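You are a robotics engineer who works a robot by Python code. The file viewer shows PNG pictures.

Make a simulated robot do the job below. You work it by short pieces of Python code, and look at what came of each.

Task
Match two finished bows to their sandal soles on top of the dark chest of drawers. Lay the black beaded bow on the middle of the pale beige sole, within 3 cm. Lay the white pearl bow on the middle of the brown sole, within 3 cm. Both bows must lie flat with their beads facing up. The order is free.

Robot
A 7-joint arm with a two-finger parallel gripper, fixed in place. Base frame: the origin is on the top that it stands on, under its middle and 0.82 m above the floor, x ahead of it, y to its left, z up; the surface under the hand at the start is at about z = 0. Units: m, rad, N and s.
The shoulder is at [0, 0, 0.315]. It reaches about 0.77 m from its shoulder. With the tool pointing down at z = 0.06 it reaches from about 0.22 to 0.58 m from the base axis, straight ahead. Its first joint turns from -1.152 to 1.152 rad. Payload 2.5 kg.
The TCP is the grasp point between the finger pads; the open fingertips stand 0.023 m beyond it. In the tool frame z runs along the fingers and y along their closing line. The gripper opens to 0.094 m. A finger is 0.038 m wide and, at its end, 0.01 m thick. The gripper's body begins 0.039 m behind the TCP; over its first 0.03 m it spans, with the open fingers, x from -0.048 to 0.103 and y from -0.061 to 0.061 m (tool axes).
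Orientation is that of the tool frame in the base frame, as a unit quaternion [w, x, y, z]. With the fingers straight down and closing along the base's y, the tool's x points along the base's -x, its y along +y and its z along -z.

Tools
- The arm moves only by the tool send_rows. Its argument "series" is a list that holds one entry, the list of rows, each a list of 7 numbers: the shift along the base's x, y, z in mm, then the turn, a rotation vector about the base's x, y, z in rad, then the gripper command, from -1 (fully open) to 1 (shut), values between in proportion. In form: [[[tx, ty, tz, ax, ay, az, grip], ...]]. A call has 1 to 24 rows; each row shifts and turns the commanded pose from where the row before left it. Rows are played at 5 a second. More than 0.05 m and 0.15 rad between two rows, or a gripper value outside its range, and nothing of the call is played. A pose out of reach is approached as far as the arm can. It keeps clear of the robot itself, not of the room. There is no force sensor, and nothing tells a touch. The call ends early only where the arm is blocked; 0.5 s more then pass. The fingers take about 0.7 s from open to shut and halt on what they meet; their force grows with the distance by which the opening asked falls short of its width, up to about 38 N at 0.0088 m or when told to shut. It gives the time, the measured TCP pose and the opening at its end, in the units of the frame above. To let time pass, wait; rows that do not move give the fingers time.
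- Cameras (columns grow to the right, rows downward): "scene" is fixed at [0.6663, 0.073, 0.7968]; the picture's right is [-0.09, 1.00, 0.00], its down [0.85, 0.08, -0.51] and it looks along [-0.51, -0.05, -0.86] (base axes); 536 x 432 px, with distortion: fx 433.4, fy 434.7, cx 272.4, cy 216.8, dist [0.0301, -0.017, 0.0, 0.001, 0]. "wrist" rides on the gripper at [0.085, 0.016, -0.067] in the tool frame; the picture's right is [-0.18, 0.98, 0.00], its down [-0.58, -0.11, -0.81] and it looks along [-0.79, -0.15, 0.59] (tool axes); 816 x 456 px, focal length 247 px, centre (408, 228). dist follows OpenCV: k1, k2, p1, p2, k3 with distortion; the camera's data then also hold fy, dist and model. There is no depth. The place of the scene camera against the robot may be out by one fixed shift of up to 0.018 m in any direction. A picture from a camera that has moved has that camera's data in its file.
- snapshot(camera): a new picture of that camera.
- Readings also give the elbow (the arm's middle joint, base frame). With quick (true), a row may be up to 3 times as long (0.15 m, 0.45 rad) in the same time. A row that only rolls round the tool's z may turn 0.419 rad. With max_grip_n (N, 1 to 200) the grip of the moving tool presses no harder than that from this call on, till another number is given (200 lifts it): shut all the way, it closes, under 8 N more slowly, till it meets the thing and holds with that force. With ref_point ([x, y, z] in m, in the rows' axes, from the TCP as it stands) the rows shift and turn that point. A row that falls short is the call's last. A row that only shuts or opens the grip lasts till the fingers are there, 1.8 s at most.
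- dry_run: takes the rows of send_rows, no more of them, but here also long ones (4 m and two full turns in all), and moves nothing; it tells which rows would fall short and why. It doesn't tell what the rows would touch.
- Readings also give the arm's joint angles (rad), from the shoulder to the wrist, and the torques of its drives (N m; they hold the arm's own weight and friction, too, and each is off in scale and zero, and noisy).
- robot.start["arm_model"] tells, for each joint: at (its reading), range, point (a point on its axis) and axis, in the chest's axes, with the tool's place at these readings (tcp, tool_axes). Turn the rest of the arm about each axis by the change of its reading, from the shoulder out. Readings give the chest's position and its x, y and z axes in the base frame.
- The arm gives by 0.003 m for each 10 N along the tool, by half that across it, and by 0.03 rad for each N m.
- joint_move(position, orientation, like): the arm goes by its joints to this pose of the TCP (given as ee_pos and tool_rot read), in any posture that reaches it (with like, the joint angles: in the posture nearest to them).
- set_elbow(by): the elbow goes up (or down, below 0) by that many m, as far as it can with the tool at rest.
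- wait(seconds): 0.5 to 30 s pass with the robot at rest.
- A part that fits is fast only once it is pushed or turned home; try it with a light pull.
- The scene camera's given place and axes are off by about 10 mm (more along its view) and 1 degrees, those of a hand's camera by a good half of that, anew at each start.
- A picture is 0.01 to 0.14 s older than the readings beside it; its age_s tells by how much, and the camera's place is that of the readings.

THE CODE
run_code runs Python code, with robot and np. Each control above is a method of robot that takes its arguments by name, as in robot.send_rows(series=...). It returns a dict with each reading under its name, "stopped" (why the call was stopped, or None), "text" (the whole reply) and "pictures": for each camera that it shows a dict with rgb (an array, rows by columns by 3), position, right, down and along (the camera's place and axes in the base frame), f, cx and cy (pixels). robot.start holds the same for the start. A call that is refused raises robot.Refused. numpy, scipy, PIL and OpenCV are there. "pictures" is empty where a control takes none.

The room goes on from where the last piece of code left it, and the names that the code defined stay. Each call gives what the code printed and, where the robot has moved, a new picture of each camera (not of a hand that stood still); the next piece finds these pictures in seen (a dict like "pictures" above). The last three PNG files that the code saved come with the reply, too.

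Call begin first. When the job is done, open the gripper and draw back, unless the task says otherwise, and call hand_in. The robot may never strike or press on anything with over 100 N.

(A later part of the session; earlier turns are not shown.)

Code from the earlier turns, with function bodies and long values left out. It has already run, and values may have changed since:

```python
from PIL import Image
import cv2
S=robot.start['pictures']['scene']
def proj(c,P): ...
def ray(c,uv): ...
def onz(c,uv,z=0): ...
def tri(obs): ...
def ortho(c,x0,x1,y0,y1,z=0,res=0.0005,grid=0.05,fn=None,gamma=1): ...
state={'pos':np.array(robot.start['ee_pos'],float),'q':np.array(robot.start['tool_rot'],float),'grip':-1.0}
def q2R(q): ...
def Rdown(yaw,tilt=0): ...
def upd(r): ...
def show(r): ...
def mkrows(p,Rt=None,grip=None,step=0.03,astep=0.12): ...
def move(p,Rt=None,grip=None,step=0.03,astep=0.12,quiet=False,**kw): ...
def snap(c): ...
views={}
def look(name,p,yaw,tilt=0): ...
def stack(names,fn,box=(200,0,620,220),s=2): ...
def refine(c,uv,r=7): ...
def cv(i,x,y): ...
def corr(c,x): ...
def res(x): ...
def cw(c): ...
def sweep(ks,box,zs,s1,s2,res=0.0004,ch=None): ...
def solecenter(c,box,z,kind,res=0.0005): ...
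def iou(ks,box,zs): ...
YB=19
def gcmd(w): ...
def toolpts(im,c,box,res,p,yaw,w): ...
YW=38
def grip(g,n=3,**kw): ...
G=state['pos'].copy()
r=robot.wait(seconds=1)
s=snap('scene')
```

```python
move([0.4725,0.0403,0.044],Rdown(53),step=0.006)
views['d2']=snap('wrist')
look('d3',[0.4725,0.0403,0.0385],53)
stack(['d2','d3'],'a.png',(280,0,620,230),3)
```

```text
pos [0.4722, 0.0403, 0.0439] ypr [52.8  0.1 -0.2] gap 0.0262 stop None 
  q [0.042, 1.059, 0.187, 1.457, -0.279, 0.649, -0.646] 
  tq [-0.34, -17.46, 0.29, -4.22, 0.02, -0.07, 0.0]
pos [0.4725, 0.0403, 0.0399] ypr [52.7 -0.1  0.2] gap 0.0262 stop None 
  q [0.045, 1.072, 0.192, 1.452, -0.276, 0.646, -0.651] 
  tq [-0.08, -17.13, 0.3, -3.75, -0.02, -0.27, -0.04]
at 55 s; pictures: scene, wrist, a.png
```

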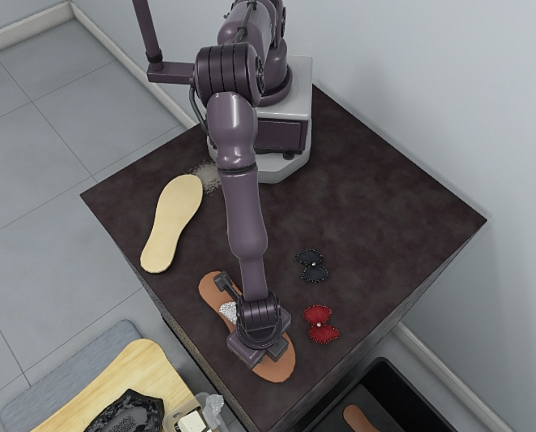

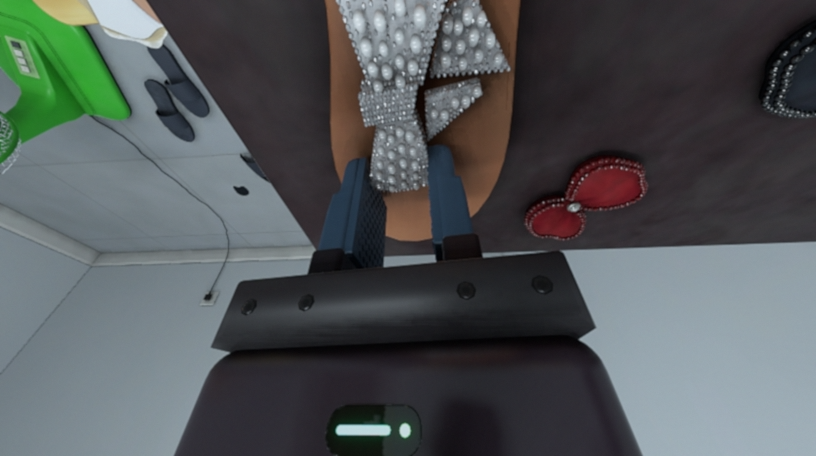

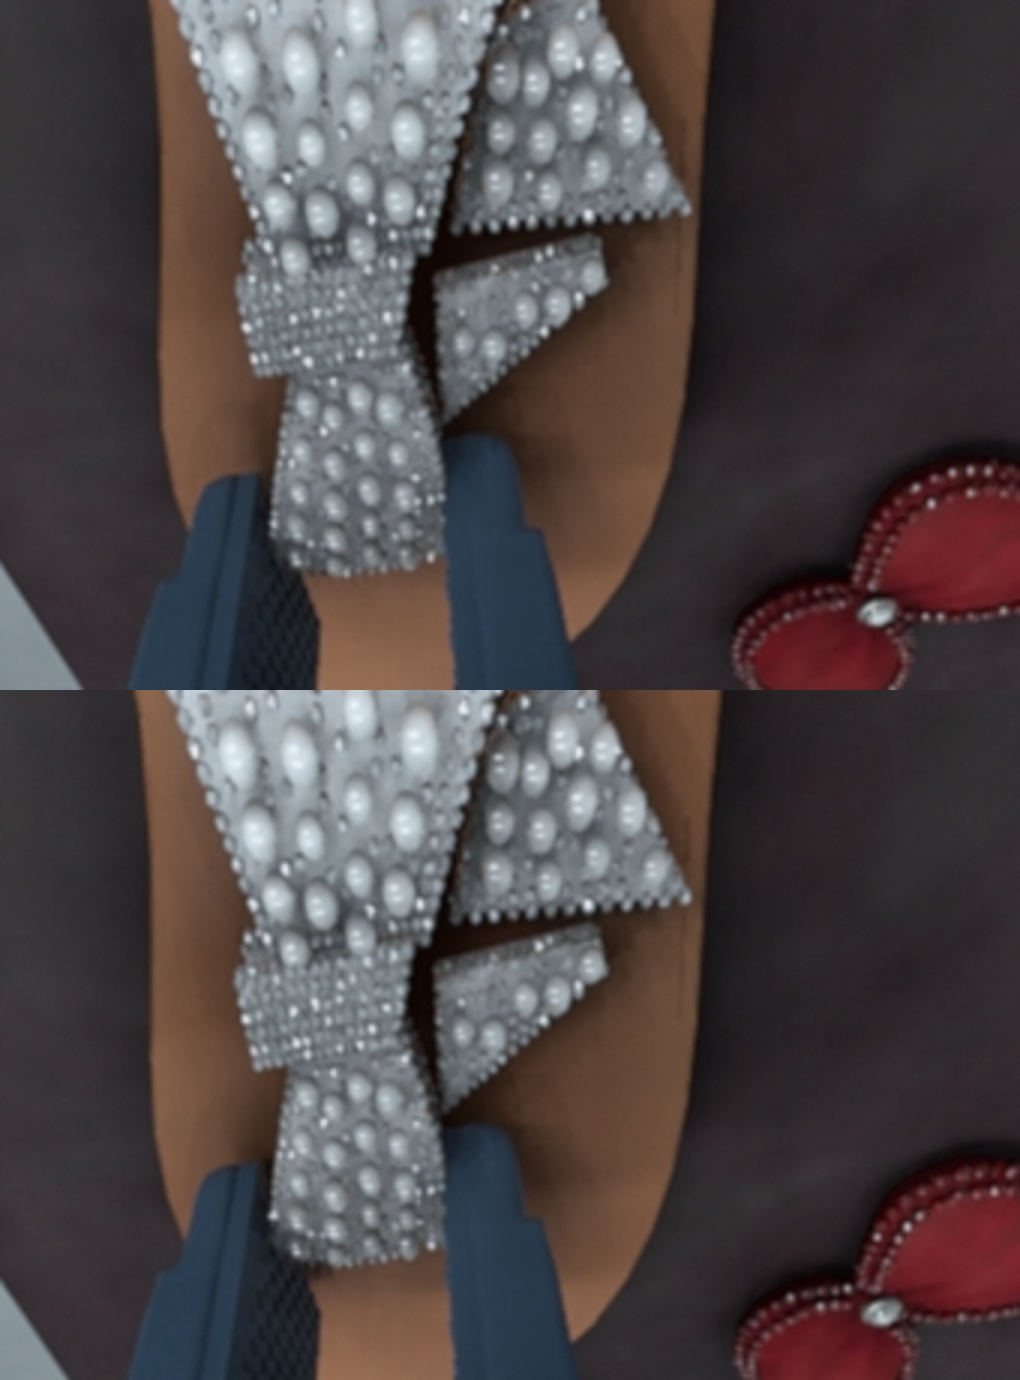

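```python
rows=[[0,0,0,0,0,0,gcmd(w)] for w in (0.026,0.030,0.034,0.038,0.042,0.047,0.053,0.060,0.064,0.064)]
r=robot.send_rows(series=[rows]); upd(r); show(r); state['grip']=gcmd(0.064)
views['d4']=snap('wrist')
move(state['pos']+[0,0,0.03],step=0.008,quiet=True)
move(state['pos']+[-0.01,-0.01,0.04],quiet=True)
look('d5',[0.41,0.0,0.13],45)
ortho(cw(views['d5']),0.32,0.55,-0.11,0.13,0.015,0.0003,grid=0.02,fn='a.png')
```

```text
pos [0.4729, 0.0389, 0.0391] ypr [52.9 -0.3  0.3] gap 0.0634 stop None 
  q [0.051, 1.075, 0.195, 1.447, -0.276, 0.648, -0.658] 
  tq [-0.26, -17.39, 0.36, -4.06, 0.02, -0.12, 0.0]
pos [0.4057, -0.0003, 0.1298] ypr [45.3 -0.1 -0.1] gap 0.0634 stop None 
  q [0.157, 0.693, 0.197, 1.845, -0.218, 0.621, -0.616] 
  tq [-0.38, -13.98, 0.11, -4.31, 0.02, -0.07, 0.0]
at 61 s; pictures: scene, wrist, a.png
```

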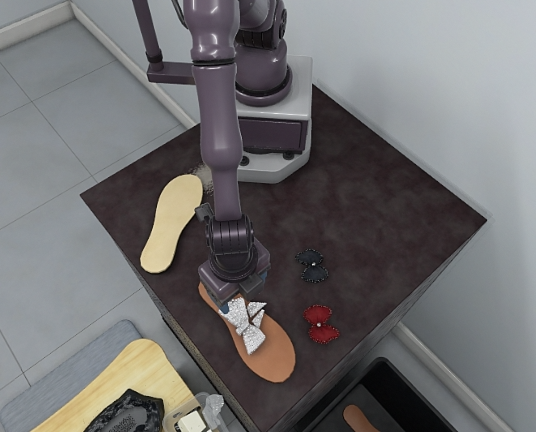

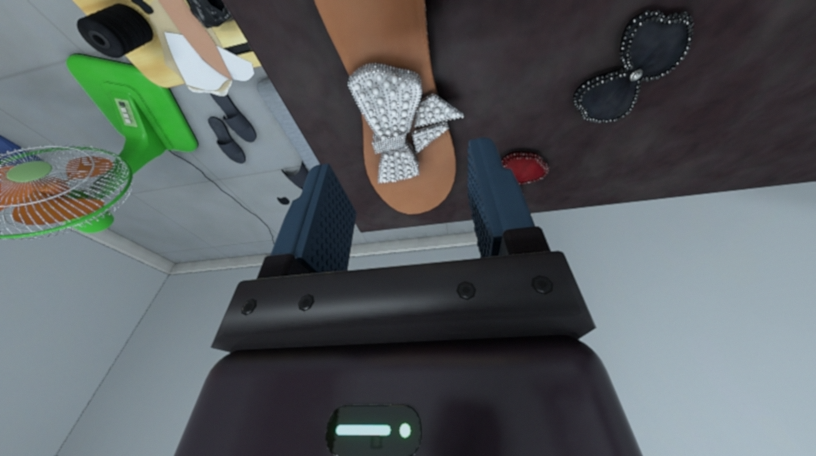

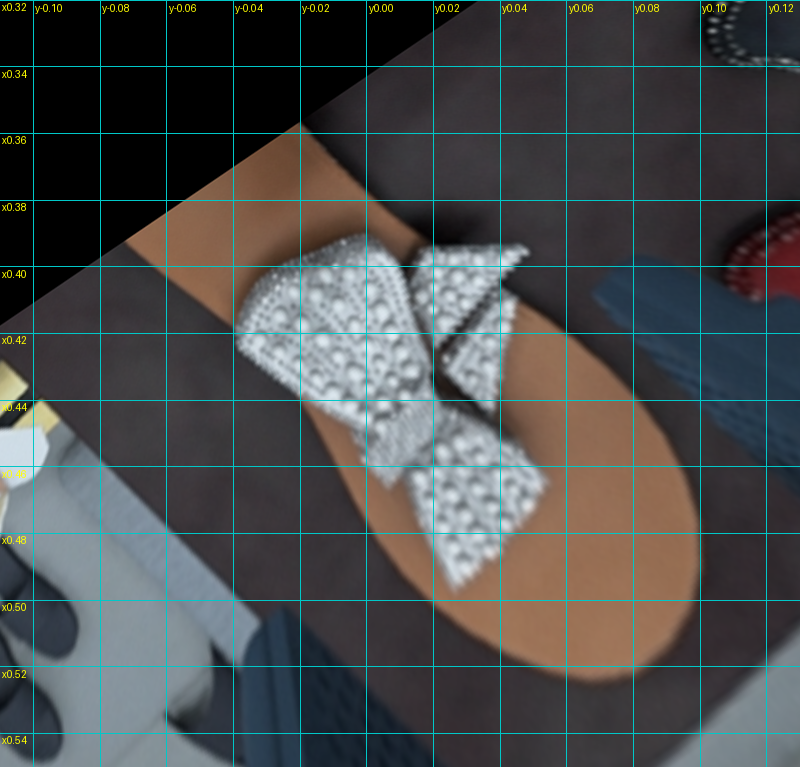

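```python
PB=np.array([0.3050,0.128])
move([*PB,0.11],Rdown(YB),grip=gcmd(0.068),quiet=True)
look('e0',[*PB,0.085],YB)
look('e1',[*PB,0.05],YB)
box=(0.24,0.37,0.06,0.20)
ims=[np.array(toolpts(ortho(cw(views[k]),*box,z,0.00025,grid=0.02,gamma=0.6),None,box,0.00025,state['pos'],YB,0.068)) for k,z in [('e0',0.007),('e1',0.007)]]
Image.fromarray(np.hstack(ims)).save('a.png')
```

```text
pos [0.3065, 0.1282, 0.0832] ypr [19.   0.2  0. ] gap 0.0679 stop None 
  q [-0.358, 0.686, 0.042, 2.133, -0.079, 0.328, 0.134] 
  tq [-0.2, -13.19, -0.53, -2.39, 0.01, -0.09, -0.01]
pos [0.3032, 0.1301, 0.0511] ypr [19.1 -0.1 -0.1] gap 0.0679 stop None 
  q [-0.382, 0.791, 0.024, 2.117, -0.082, 0.232, 0.148] 
  tq [-0.2, -13.14, -0.63, -1.8, 0.0, -0.07, -0.03]
at 65 s; pictures: scene, wrist, a.png
```

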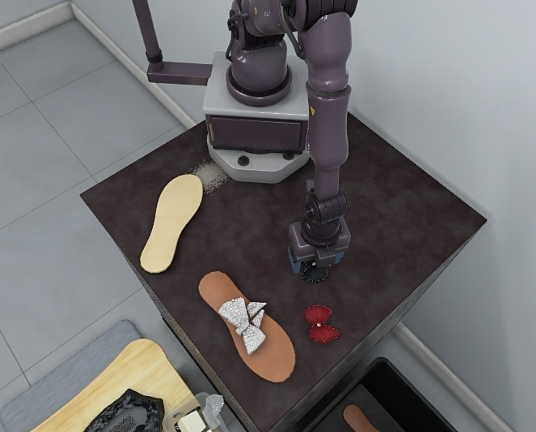

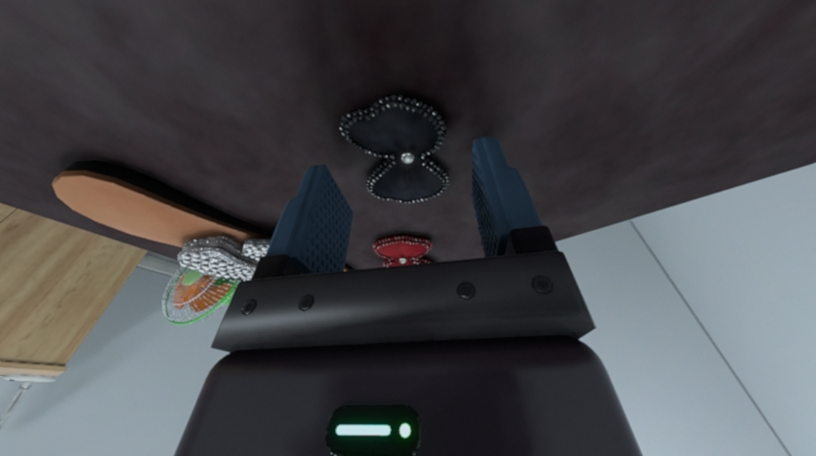

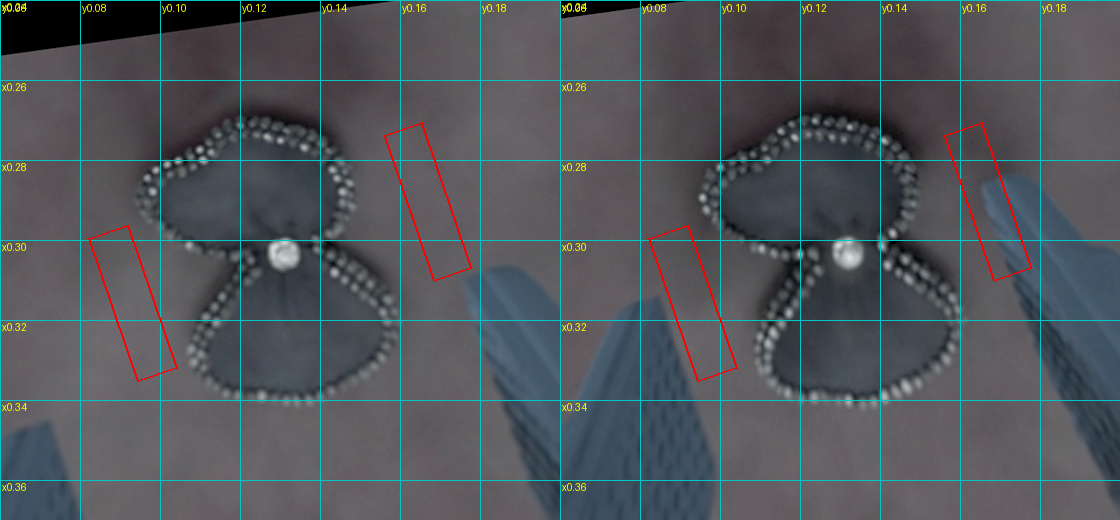

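```python
PB=np.array([0.3042,0.1268])
move([*PB,0.036],Rdown(YB),step=0.006)
move([*PB,0.030],Rdown(YB),step=0.003)
look('e2',[*PB,0.0255],YB)
Image.fromarray((255*(views['e2']['rgb'][60:280,270:550]/255.)**0.6).astype(np.uint8)).resize((1120,880),Image.LANCZOS).save('a.png')
g={k:refine(views[k],proj(cw(views[k]),[0.3035,0.1315,0.007]),9) for k in ['b2','e0','e1','e2']}
g['b1']=refine(views['b1'],(558,58),12)
print(g, tri([(cw(views[k]),v) for k,v in g.items()]))
```

```text
pos [0.3045, 0.126, 0.0367] ypr [18.9 -0.4  0.3] gap 0.0679 stop None 
  q [-0.358, 0.84, 0.031, 2.101, -0.089, 0.195, 0.134] 
  tq [-0.08, -12.58, -0.16, -1.38, 0.04, -0.18, -0.02]
pos [0.3043, 0.1264, 0.031] ypr [19.   0.3  0.1] gap 0.0679 stop None 
  q [-0.37, 0.857, 0.024, 2.087, -0.087, 0.202, 0.14] 
  tq [-0.16, -12.93, -0.75, -1.82, -0.01, -0.16, -0.01]
pos [0.304, 0.1269, 0.0266] ypr [18.9 -0.2 -0.2] gap 0.0679 stop None 
  q [-0.38, 0.871, 0.017, 2.089, -0.086, 0.18, 0.147] 
  tq [0.0, -13.43, -0.64, -1.76, 0.02, -0.08, 0.01]
{'b2': (np.float64(419.7624402988121), np.float64(100.89880393517574)), 'e0': (np.float64(409.915179927942), np.float64(121.73264748014066)), 'e1': (np.float64(406.71496437054634), np.float64(157.9619952494062)), 'e2': (np.float64(411.516570008285), np.float64(188.72763048881524)), 'b1': (np.float64(556.6985624687795), np.float64(59.69484375867236))} (array([0.30283429, 0.13132915, 0.00847298]), [0.0003824345169805846, 0.0008532198656215994, 0.0006532902187798572, 0.0006683075589793949, 0.0008259343121282272])
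at 68 s; pictures: scene, wrist, a.png
```

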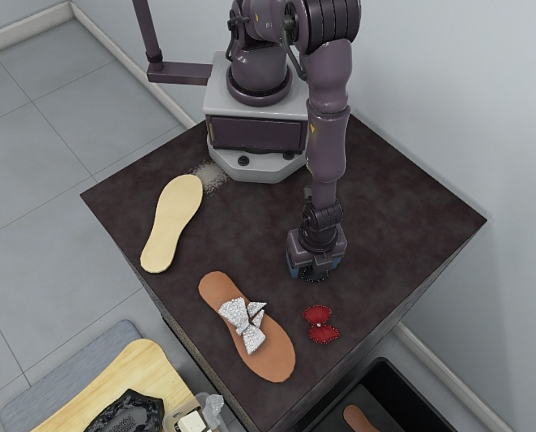

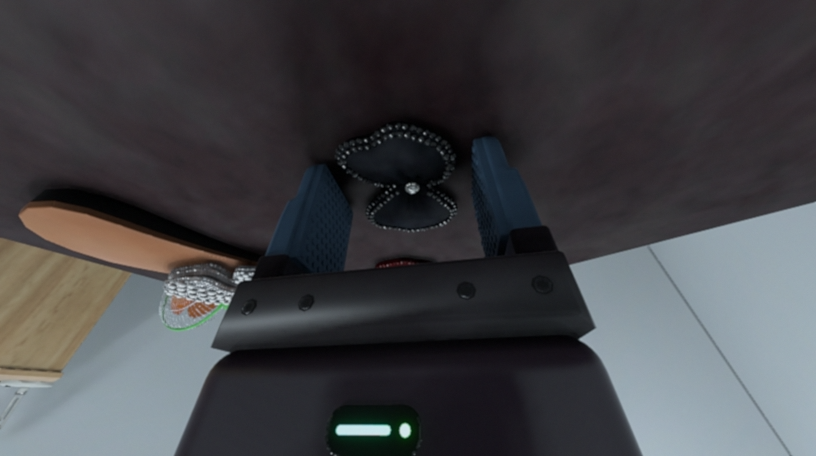

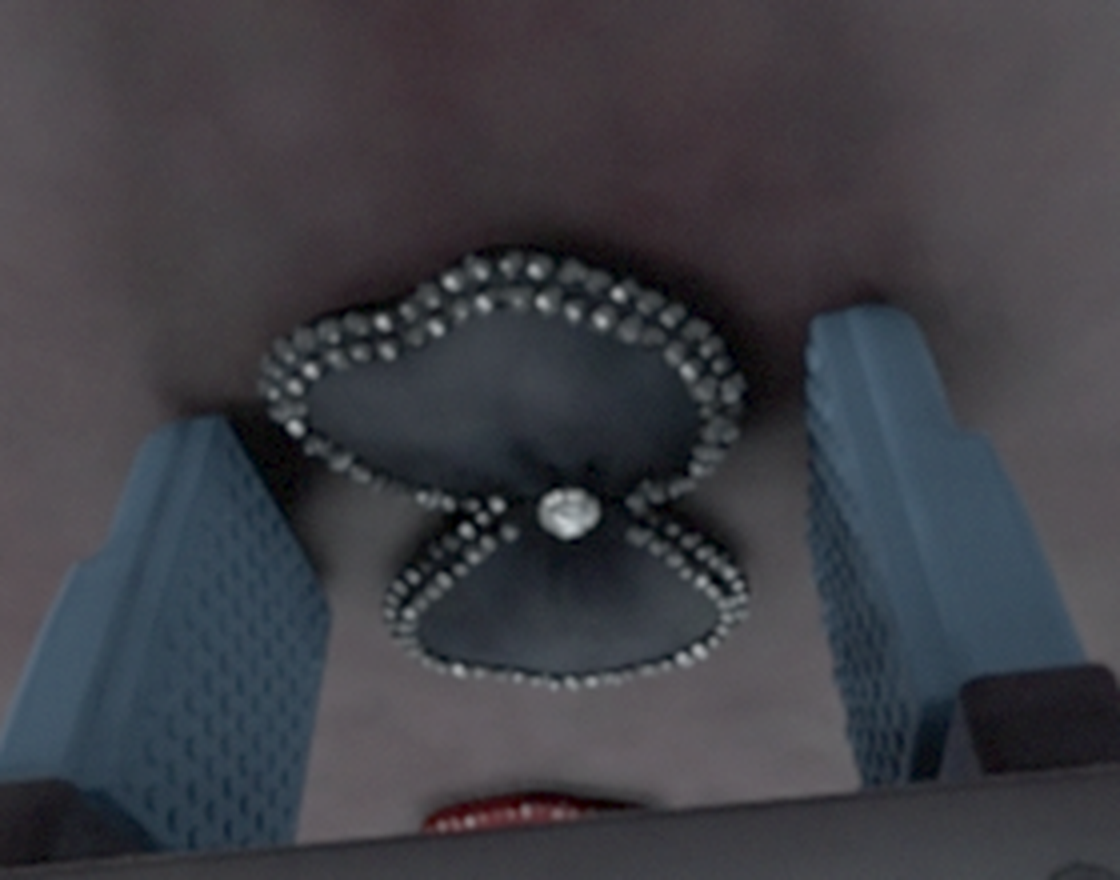

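```python
r=robot.send_rows(series=[[[0,0,-1.2,0,0,0,state['grip']],[0,0,0,0,0,0,state['grip']]]]); upd(r); show(r)
grip(1.0,4,max_grip_n=8)
r=robot.wait(seconds=1); upd(r); show(r)
views['e3']=snap('wrist'); GB=state['pos'].copy()
move(GB+[0,0,0.02],step=0.005)
views['e4']=snap('wrist')
stack(['e3','e4'],'a.png',(280,80,540,270),3)
```

```text
pos [0.3029, 0.128, 0.0249] ypr [18.9 -0.2 -0.2] gap 0.0679 stop None 
  q [-0.384, 0.876, 0.017, 2.086, -0.086, 0.178, 0.148] 
  tq [-0.57, -12.95, -0.94, -1.82, 0.05, -0.13, 0.03]
pos [0.3034, 0.128, 0.0243] ypr [18.9 -0.2 -0.2] gap 0.0449 stop None 
  q [-0.382, 0.876, 0.017, 2.086, -0.086, 0.176, 0.147] 
  tq [-0.29, -13.24, -0.71, -1.51, 0.01, -0.09, -0.01]
pos [0.3034, 0.128, 0.0243] ypr [18.9 -0.2 -0.2] gap 0.0412 stop None 
  q [-0.382, 0.876, 0.017, 2.086, -0.086, 0.176, 0.147] 
  tq [-0.13, -13.35, -0.69, -1.6, 0.02, -0.11, 0.0]
pos [0.3032, 0.1264, 0.0451] ypr [18.9 -0.1 -0. ] gap 0.0376 stop None 
  q [-0.375, 0.81, 0.024, 2.11, -0.084, 0.218, 0.143] 
  tq [-0.14, -12.88, -0.88, -1.98, 0.01, -0.11, -0.02]
at 74 s; pictures: scene, wrist, a.png
```

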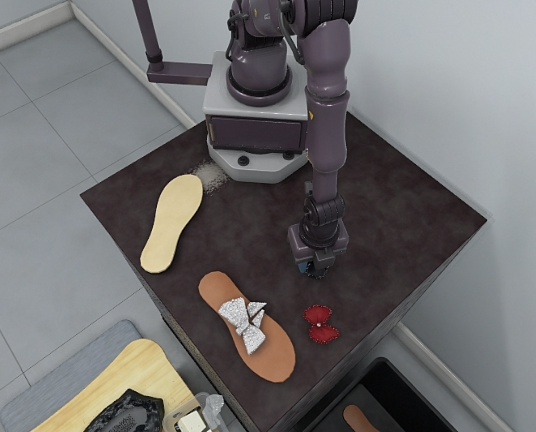

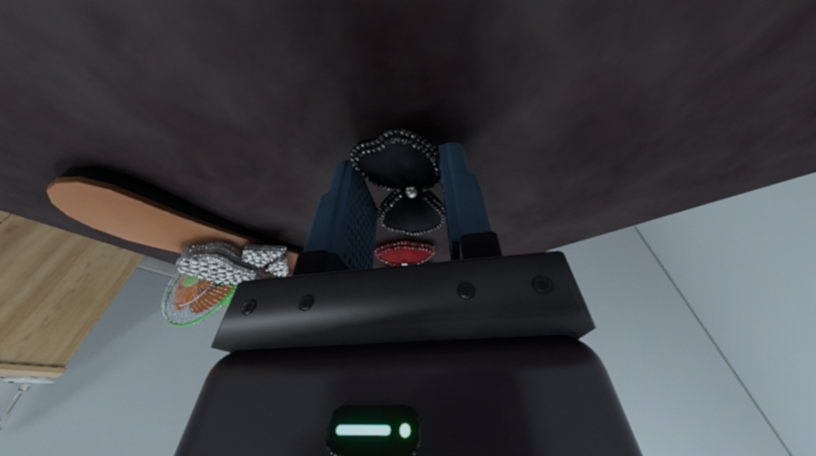

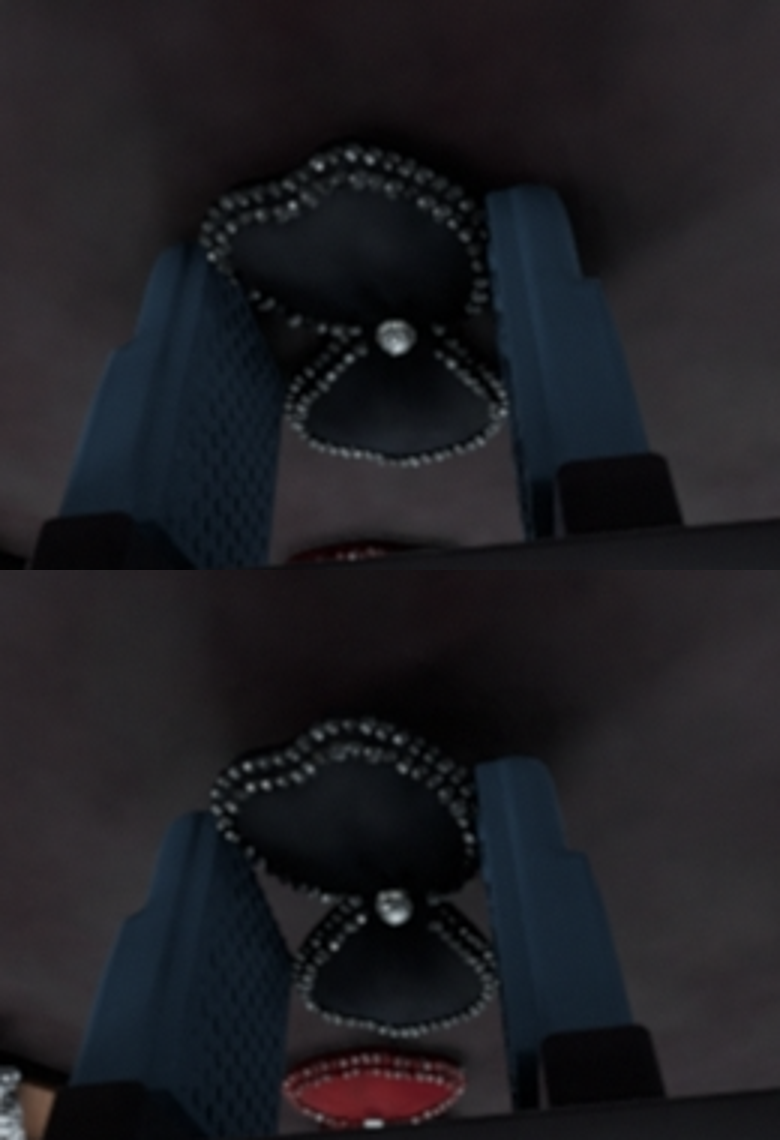

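```python
move([0.303,0.12,0.08],Rdown(YB),step=0.012,quiet=True)
move([0.29,-0.03,0.08],Rdown(5),step=0.022,quiet=True)
move([0.228,-0.168,0.08],Rdown(-8),step=0.022)
look('f1',[0.228,-0.168,0.06],-8)
im=ortho(cw(views['f1']),0.16,0.37,-0.25,-0.09,0.010,0.0003,grid=0.02,fn='a.png')
```

```text
pos [0.2263, -0.1678, 0.0825] ypr [-8.3  0.1 -0. ] gap 0.0376 stop None 
  q [0.684, 0.627, 0.052, 2.32, -0.164, 0.201, -0.337] 
  tq [-0.6, -11.78, -0.91, -1.38, -0.03, -0.19, 0.03]
pos [0.2285, -0.169, 0.0603] ypr [-7.7  0.2 -0.1] gap 0.0375 stop None 
  q [0.667, 0.707, 0.033, 2.293, -0.173, 0.143, -0.333] 
  tq [-0.26, -11.66, -0.72, -1.35, 0.01, -0.07, 0.0]
at 80 s; pictures: scene, wrist, a.png
```

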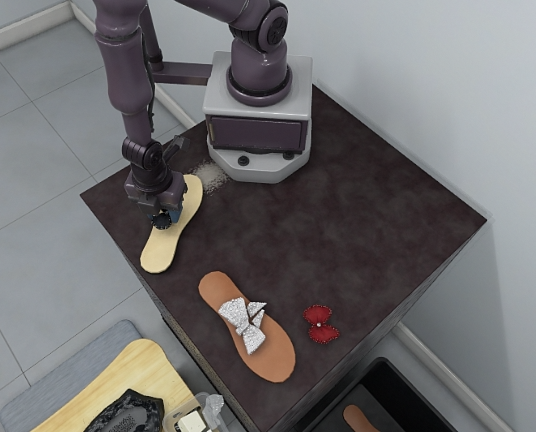

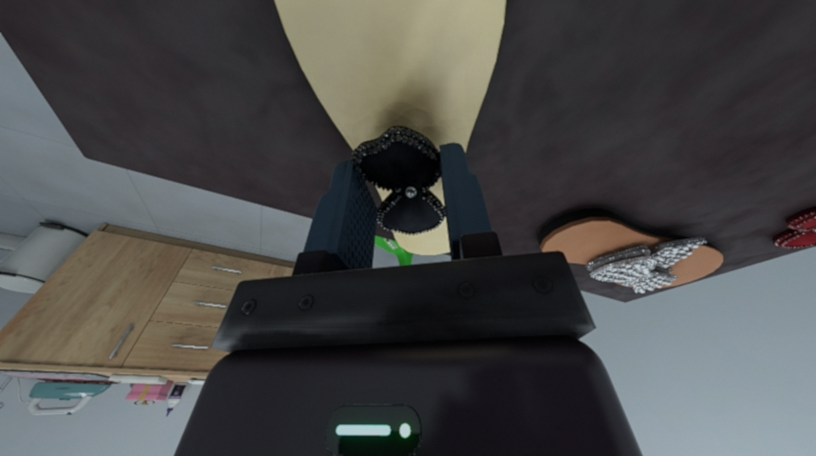

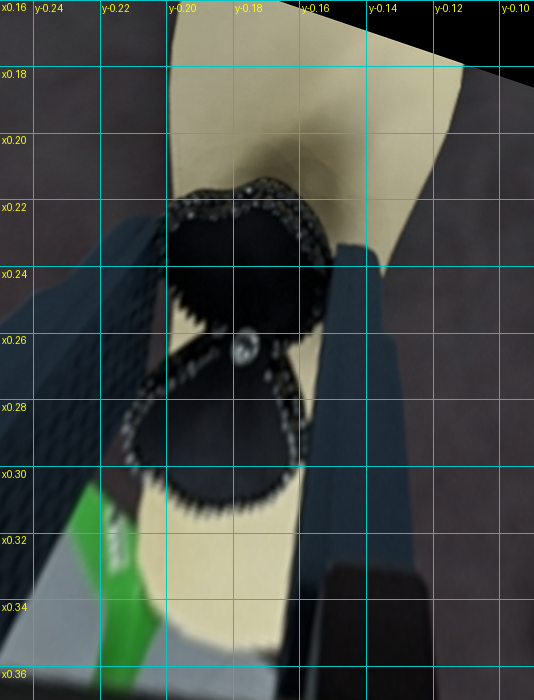

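```python
move([0.229,-0.165,0.042],Rdown(-8),step=0.006)
views['f2']=snap('wrist')
look('f3',[0.229,-0.165,0.036],-8)
stack(['f2','f3'],'a.png',(280,80,540,270),3)
```

```text
pos [0.2312, -0.1657, 0.0425] ypr [-8.1 -0.3  0. ] gap 0.0375 stop None 
  q [0.646, 0.78, 0.023, 2.278, -0.166, 0.08, -0.319] 
  tq [0.28, -12.14, -0.83, -0.92, -0.02, -0.15, -0.02]
pos [0.2284, -0.1655, 0.0358] ypr [-8.3  0.2 -0.1] gap 0.0377 stop None 
  q [0.634, 0.801, 0.01, 2.269, -0.166, 0.073, -0.316] 
  tq [-0.83, -9.86, -0.16, -0.64, 0.04, -0.14, 0.03]
at 82 s; pictures: scene, wrist, a.png
```

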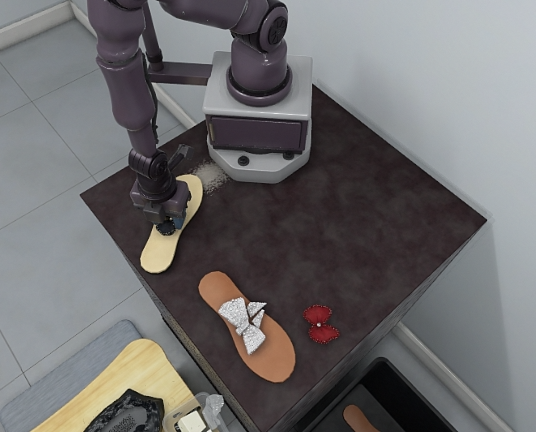

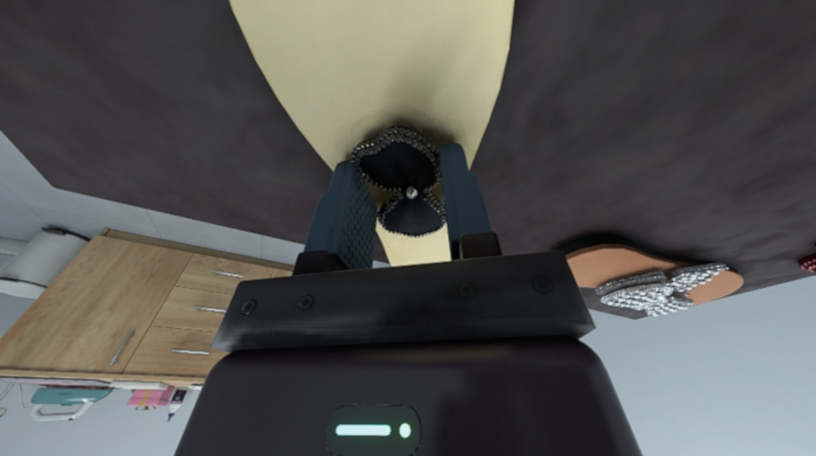

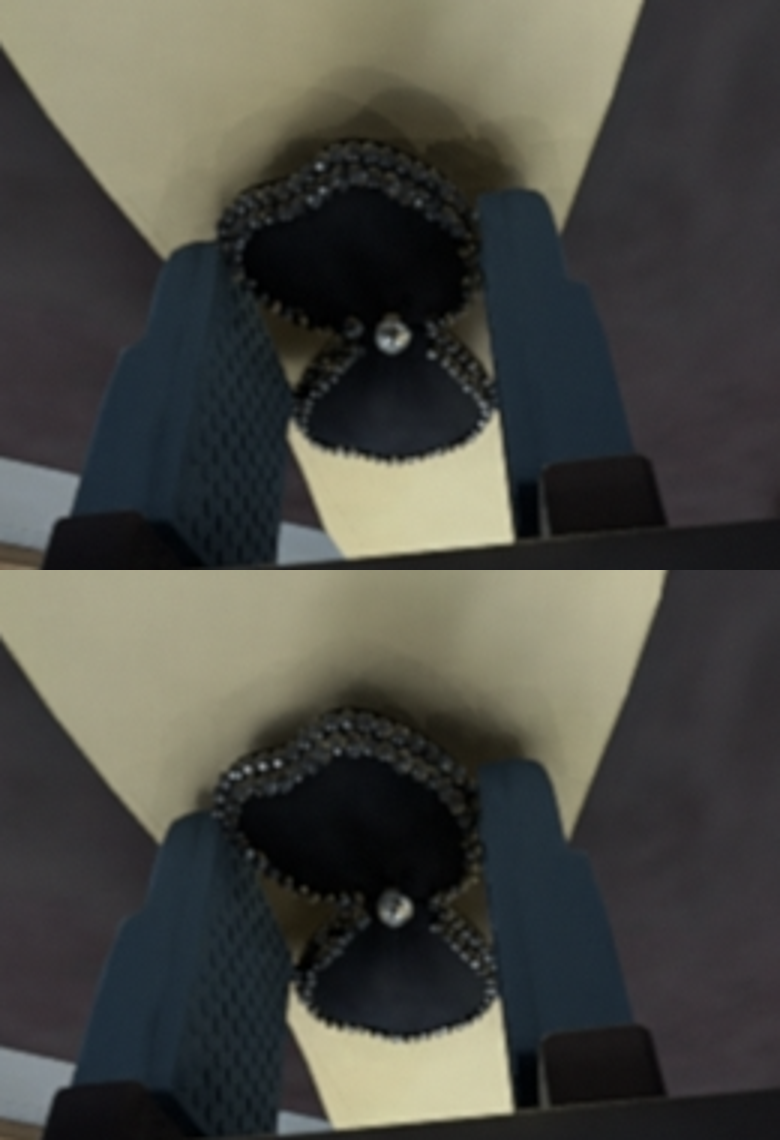

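```python
r=robot.send_rows(series=[[[0,0,1.5,0,0,0,1.0],[0,0,0,0,0,0,1.0]]]); upd(r); show(r)
rows=[[0,0,0,0,0,0,gcmd(w)] for w in (0.038,0.042,0.046,0.050,0.054,0.058,0.063,0.068,0.070,0.070)]
r=robot.send_rows(series=[rows]); upd(r); show(r); state['grip']=gcmd(0.070)
move(state['pos']+[0,0,0.03],step=0.008,quiet=True)
look('f4',[0.222,-0.165,0.14],-8)
ortho(cw(views['f4']),0.12,0.37,-0.25,-0.09,0.014,0.0003,grid=0.02,fn='a.png')
```

```text
pos [0.2281, -0.1651, 0.0359] ypr [-8.1  0.1 -0.1] gap 0.0374 stop None 
  q [0.635, 0.799, 0.012, 2.272, -0.166, 0.073, -0.318] 
  tq [0.3, -12.02, -0.29, -1.14, -0.05, -0.09, -0.04]
pos [0.2282, -0.1651, 0.0358] ypr [-8.1  0.1 -0.1] gap 0.0705 stop None 
  q [0.635, 0.799, 0.012, 2.271, -0.166, 0.073, -0.318] 
  tq [-0.13, -11.84, -0.91, -0.63, 0.0, -0.08, 0.01]
pos [0.2203, -0.1629, 0.141] ypr [-8.1  0.1 -0.1] gap 0.0705 stop None 
  q [0.738, 0.393, 0.115, 2.377, -0.126, 0.379, -0.372] 
  tq [-0.23, -9.19, -0.52, -2.87, 0.0, -0.1, -0.01]
at 88 s; pictures: scene, wrist, a.png
```

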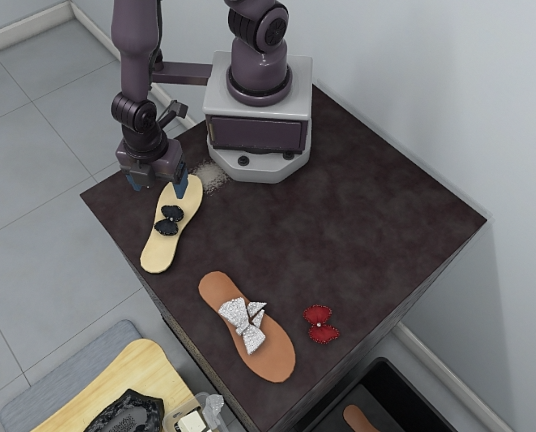

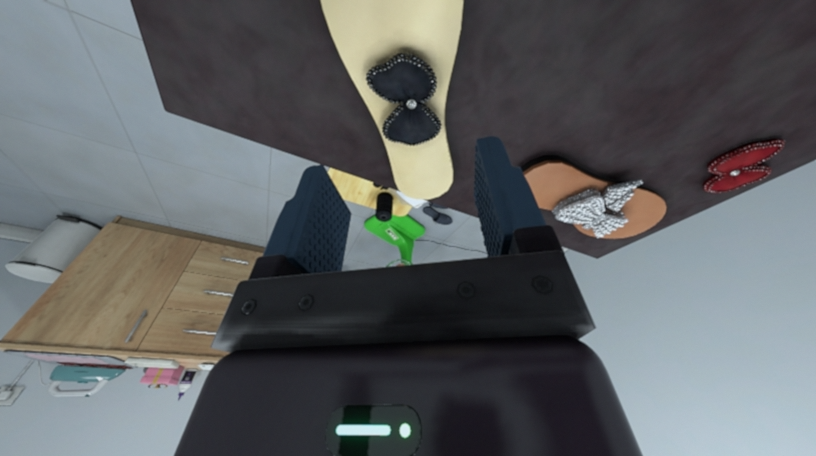

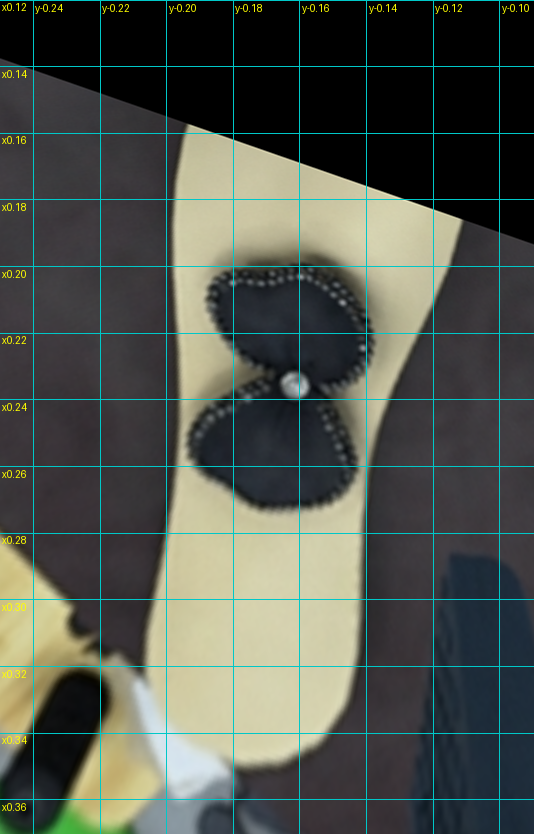

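```python
move([0.27,-0.10,0.25],Rdown(0),grip=-1,quiet=True,max_grip_n=200)
move([0.288,0.177,0.255],Rdown(0),quiet=True)
r=robot.wait(seconds=4); upd(r); show(r)
F=snap('scene')
for nm,box in [('brown',(0.32,0.55,-0.11,0.12)),('beige',(0.08,0.37,-0.25,-0.10))]:
    solecenter(S,box,0.011,nm+' start')
res_=0.0005
def blob(c,box,z,f):
    a=np.array(ortho(c,*box,z,res_,grid=0)).astype(int); m=f(a).astype(np.uint8)
    m=cv2.morphologyEx(m,cv2.MORPH_CLOSE,np.ones((9,9),np.uint8))
    n,l,st,ce=cv2.connectedComponentsWithStats(m); i=1+st[1:,4].argmax()
    return np.array([box[0]+ce[i,1]*res_,box[2]+ce[i,0]*res_]).round(4)
print('white',blob(F,(0.36,0.51,-0.07,0.07),0.022,lambda a:a.min(2)>140))
print('black gem',onz(F,refine(F,(171,219),4),0.019))
ortho(F,0.07,0.56,-0.27,0.22,0.013,0.0005,grid=0.05,fn='a.png')
d=np.abs(F['rgb'].astype(int)-S['rgb'].astype(int)).max(2)
Image.fromarray(np.clip(d*3,0,255).astype(np.uint8)).resize((1072,864)).save('b.png')
```

```text
pos [0.2876, 0.1743, 0.2546] ypr [0.1 0.1 0.2] gap 0.0941 stop None 
  q [0.023, 0.262, 0.632, 2.07, -0.194, 0.867, 0.716] 
  tq [-0.27, -9.06, 0.32, -5.08, 0.04, -0.1, 0.0]
brown start centroid [0.432  0.0053] bbox mid [4.272e-01 3.000e-04] waist mid [0.4259 0.0016] ang 45.2 len 0.2468 w mid 0.0693
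beige start centroid [ 0.2172 -0.1793] bbox mid [ 0.2239 -0.1804] waist mid [ 0.2238 -0.1814] ang -8.4 len 0.2454 w mid 0.0723
white [0.4264 0.0007]
black gem [ 0.22699647 -0.17861791  0.019     ]
at 96 s; pictures: scene, wrist, a.png, b.png
```

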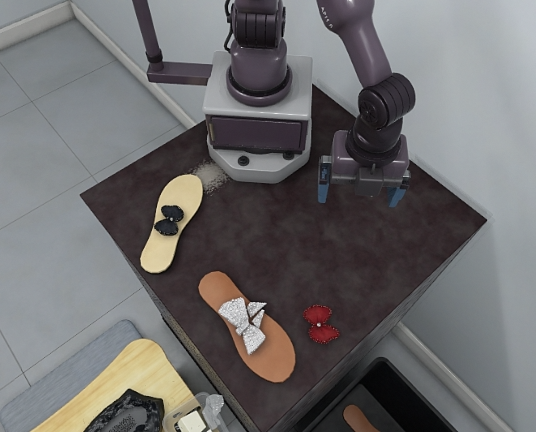

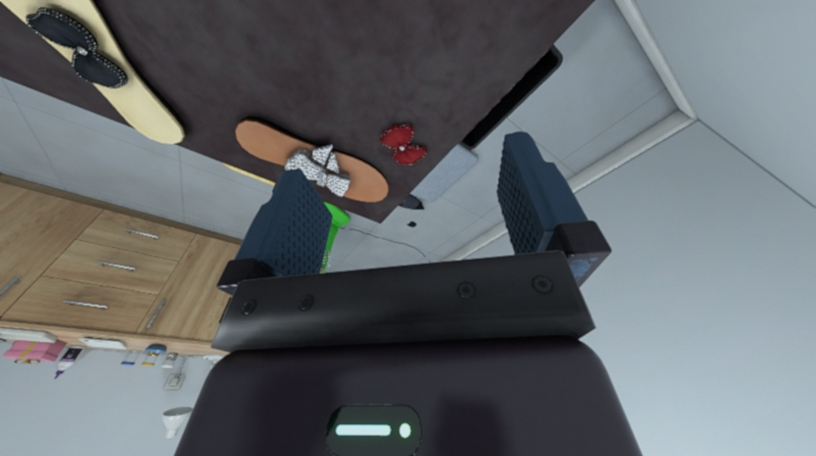

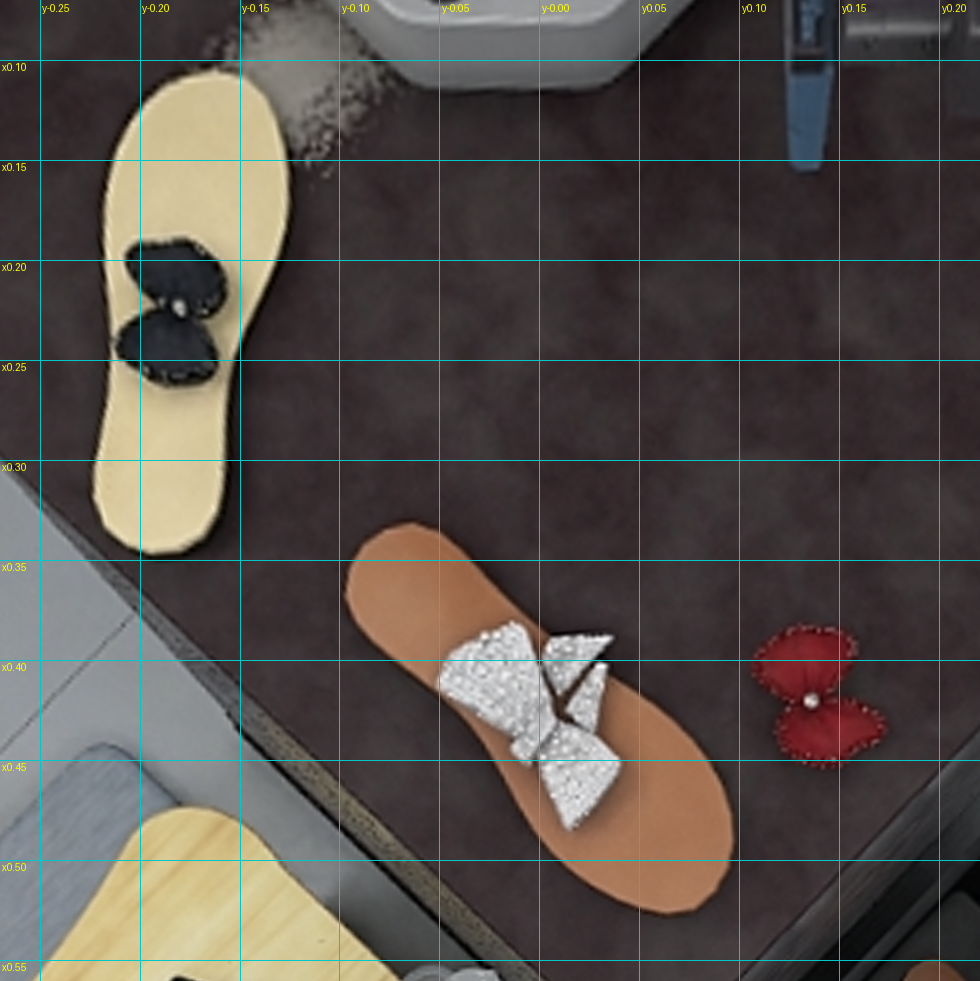

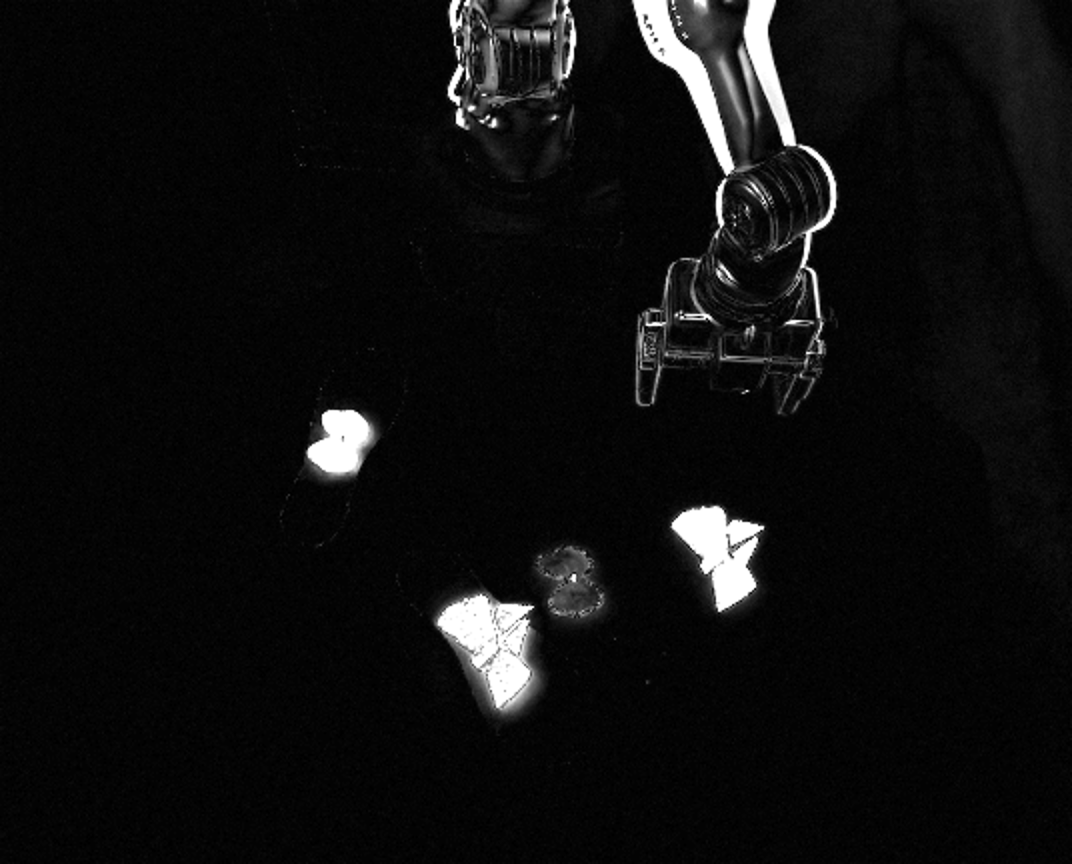

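Request:
hand_in()

```text
Handed in.
```

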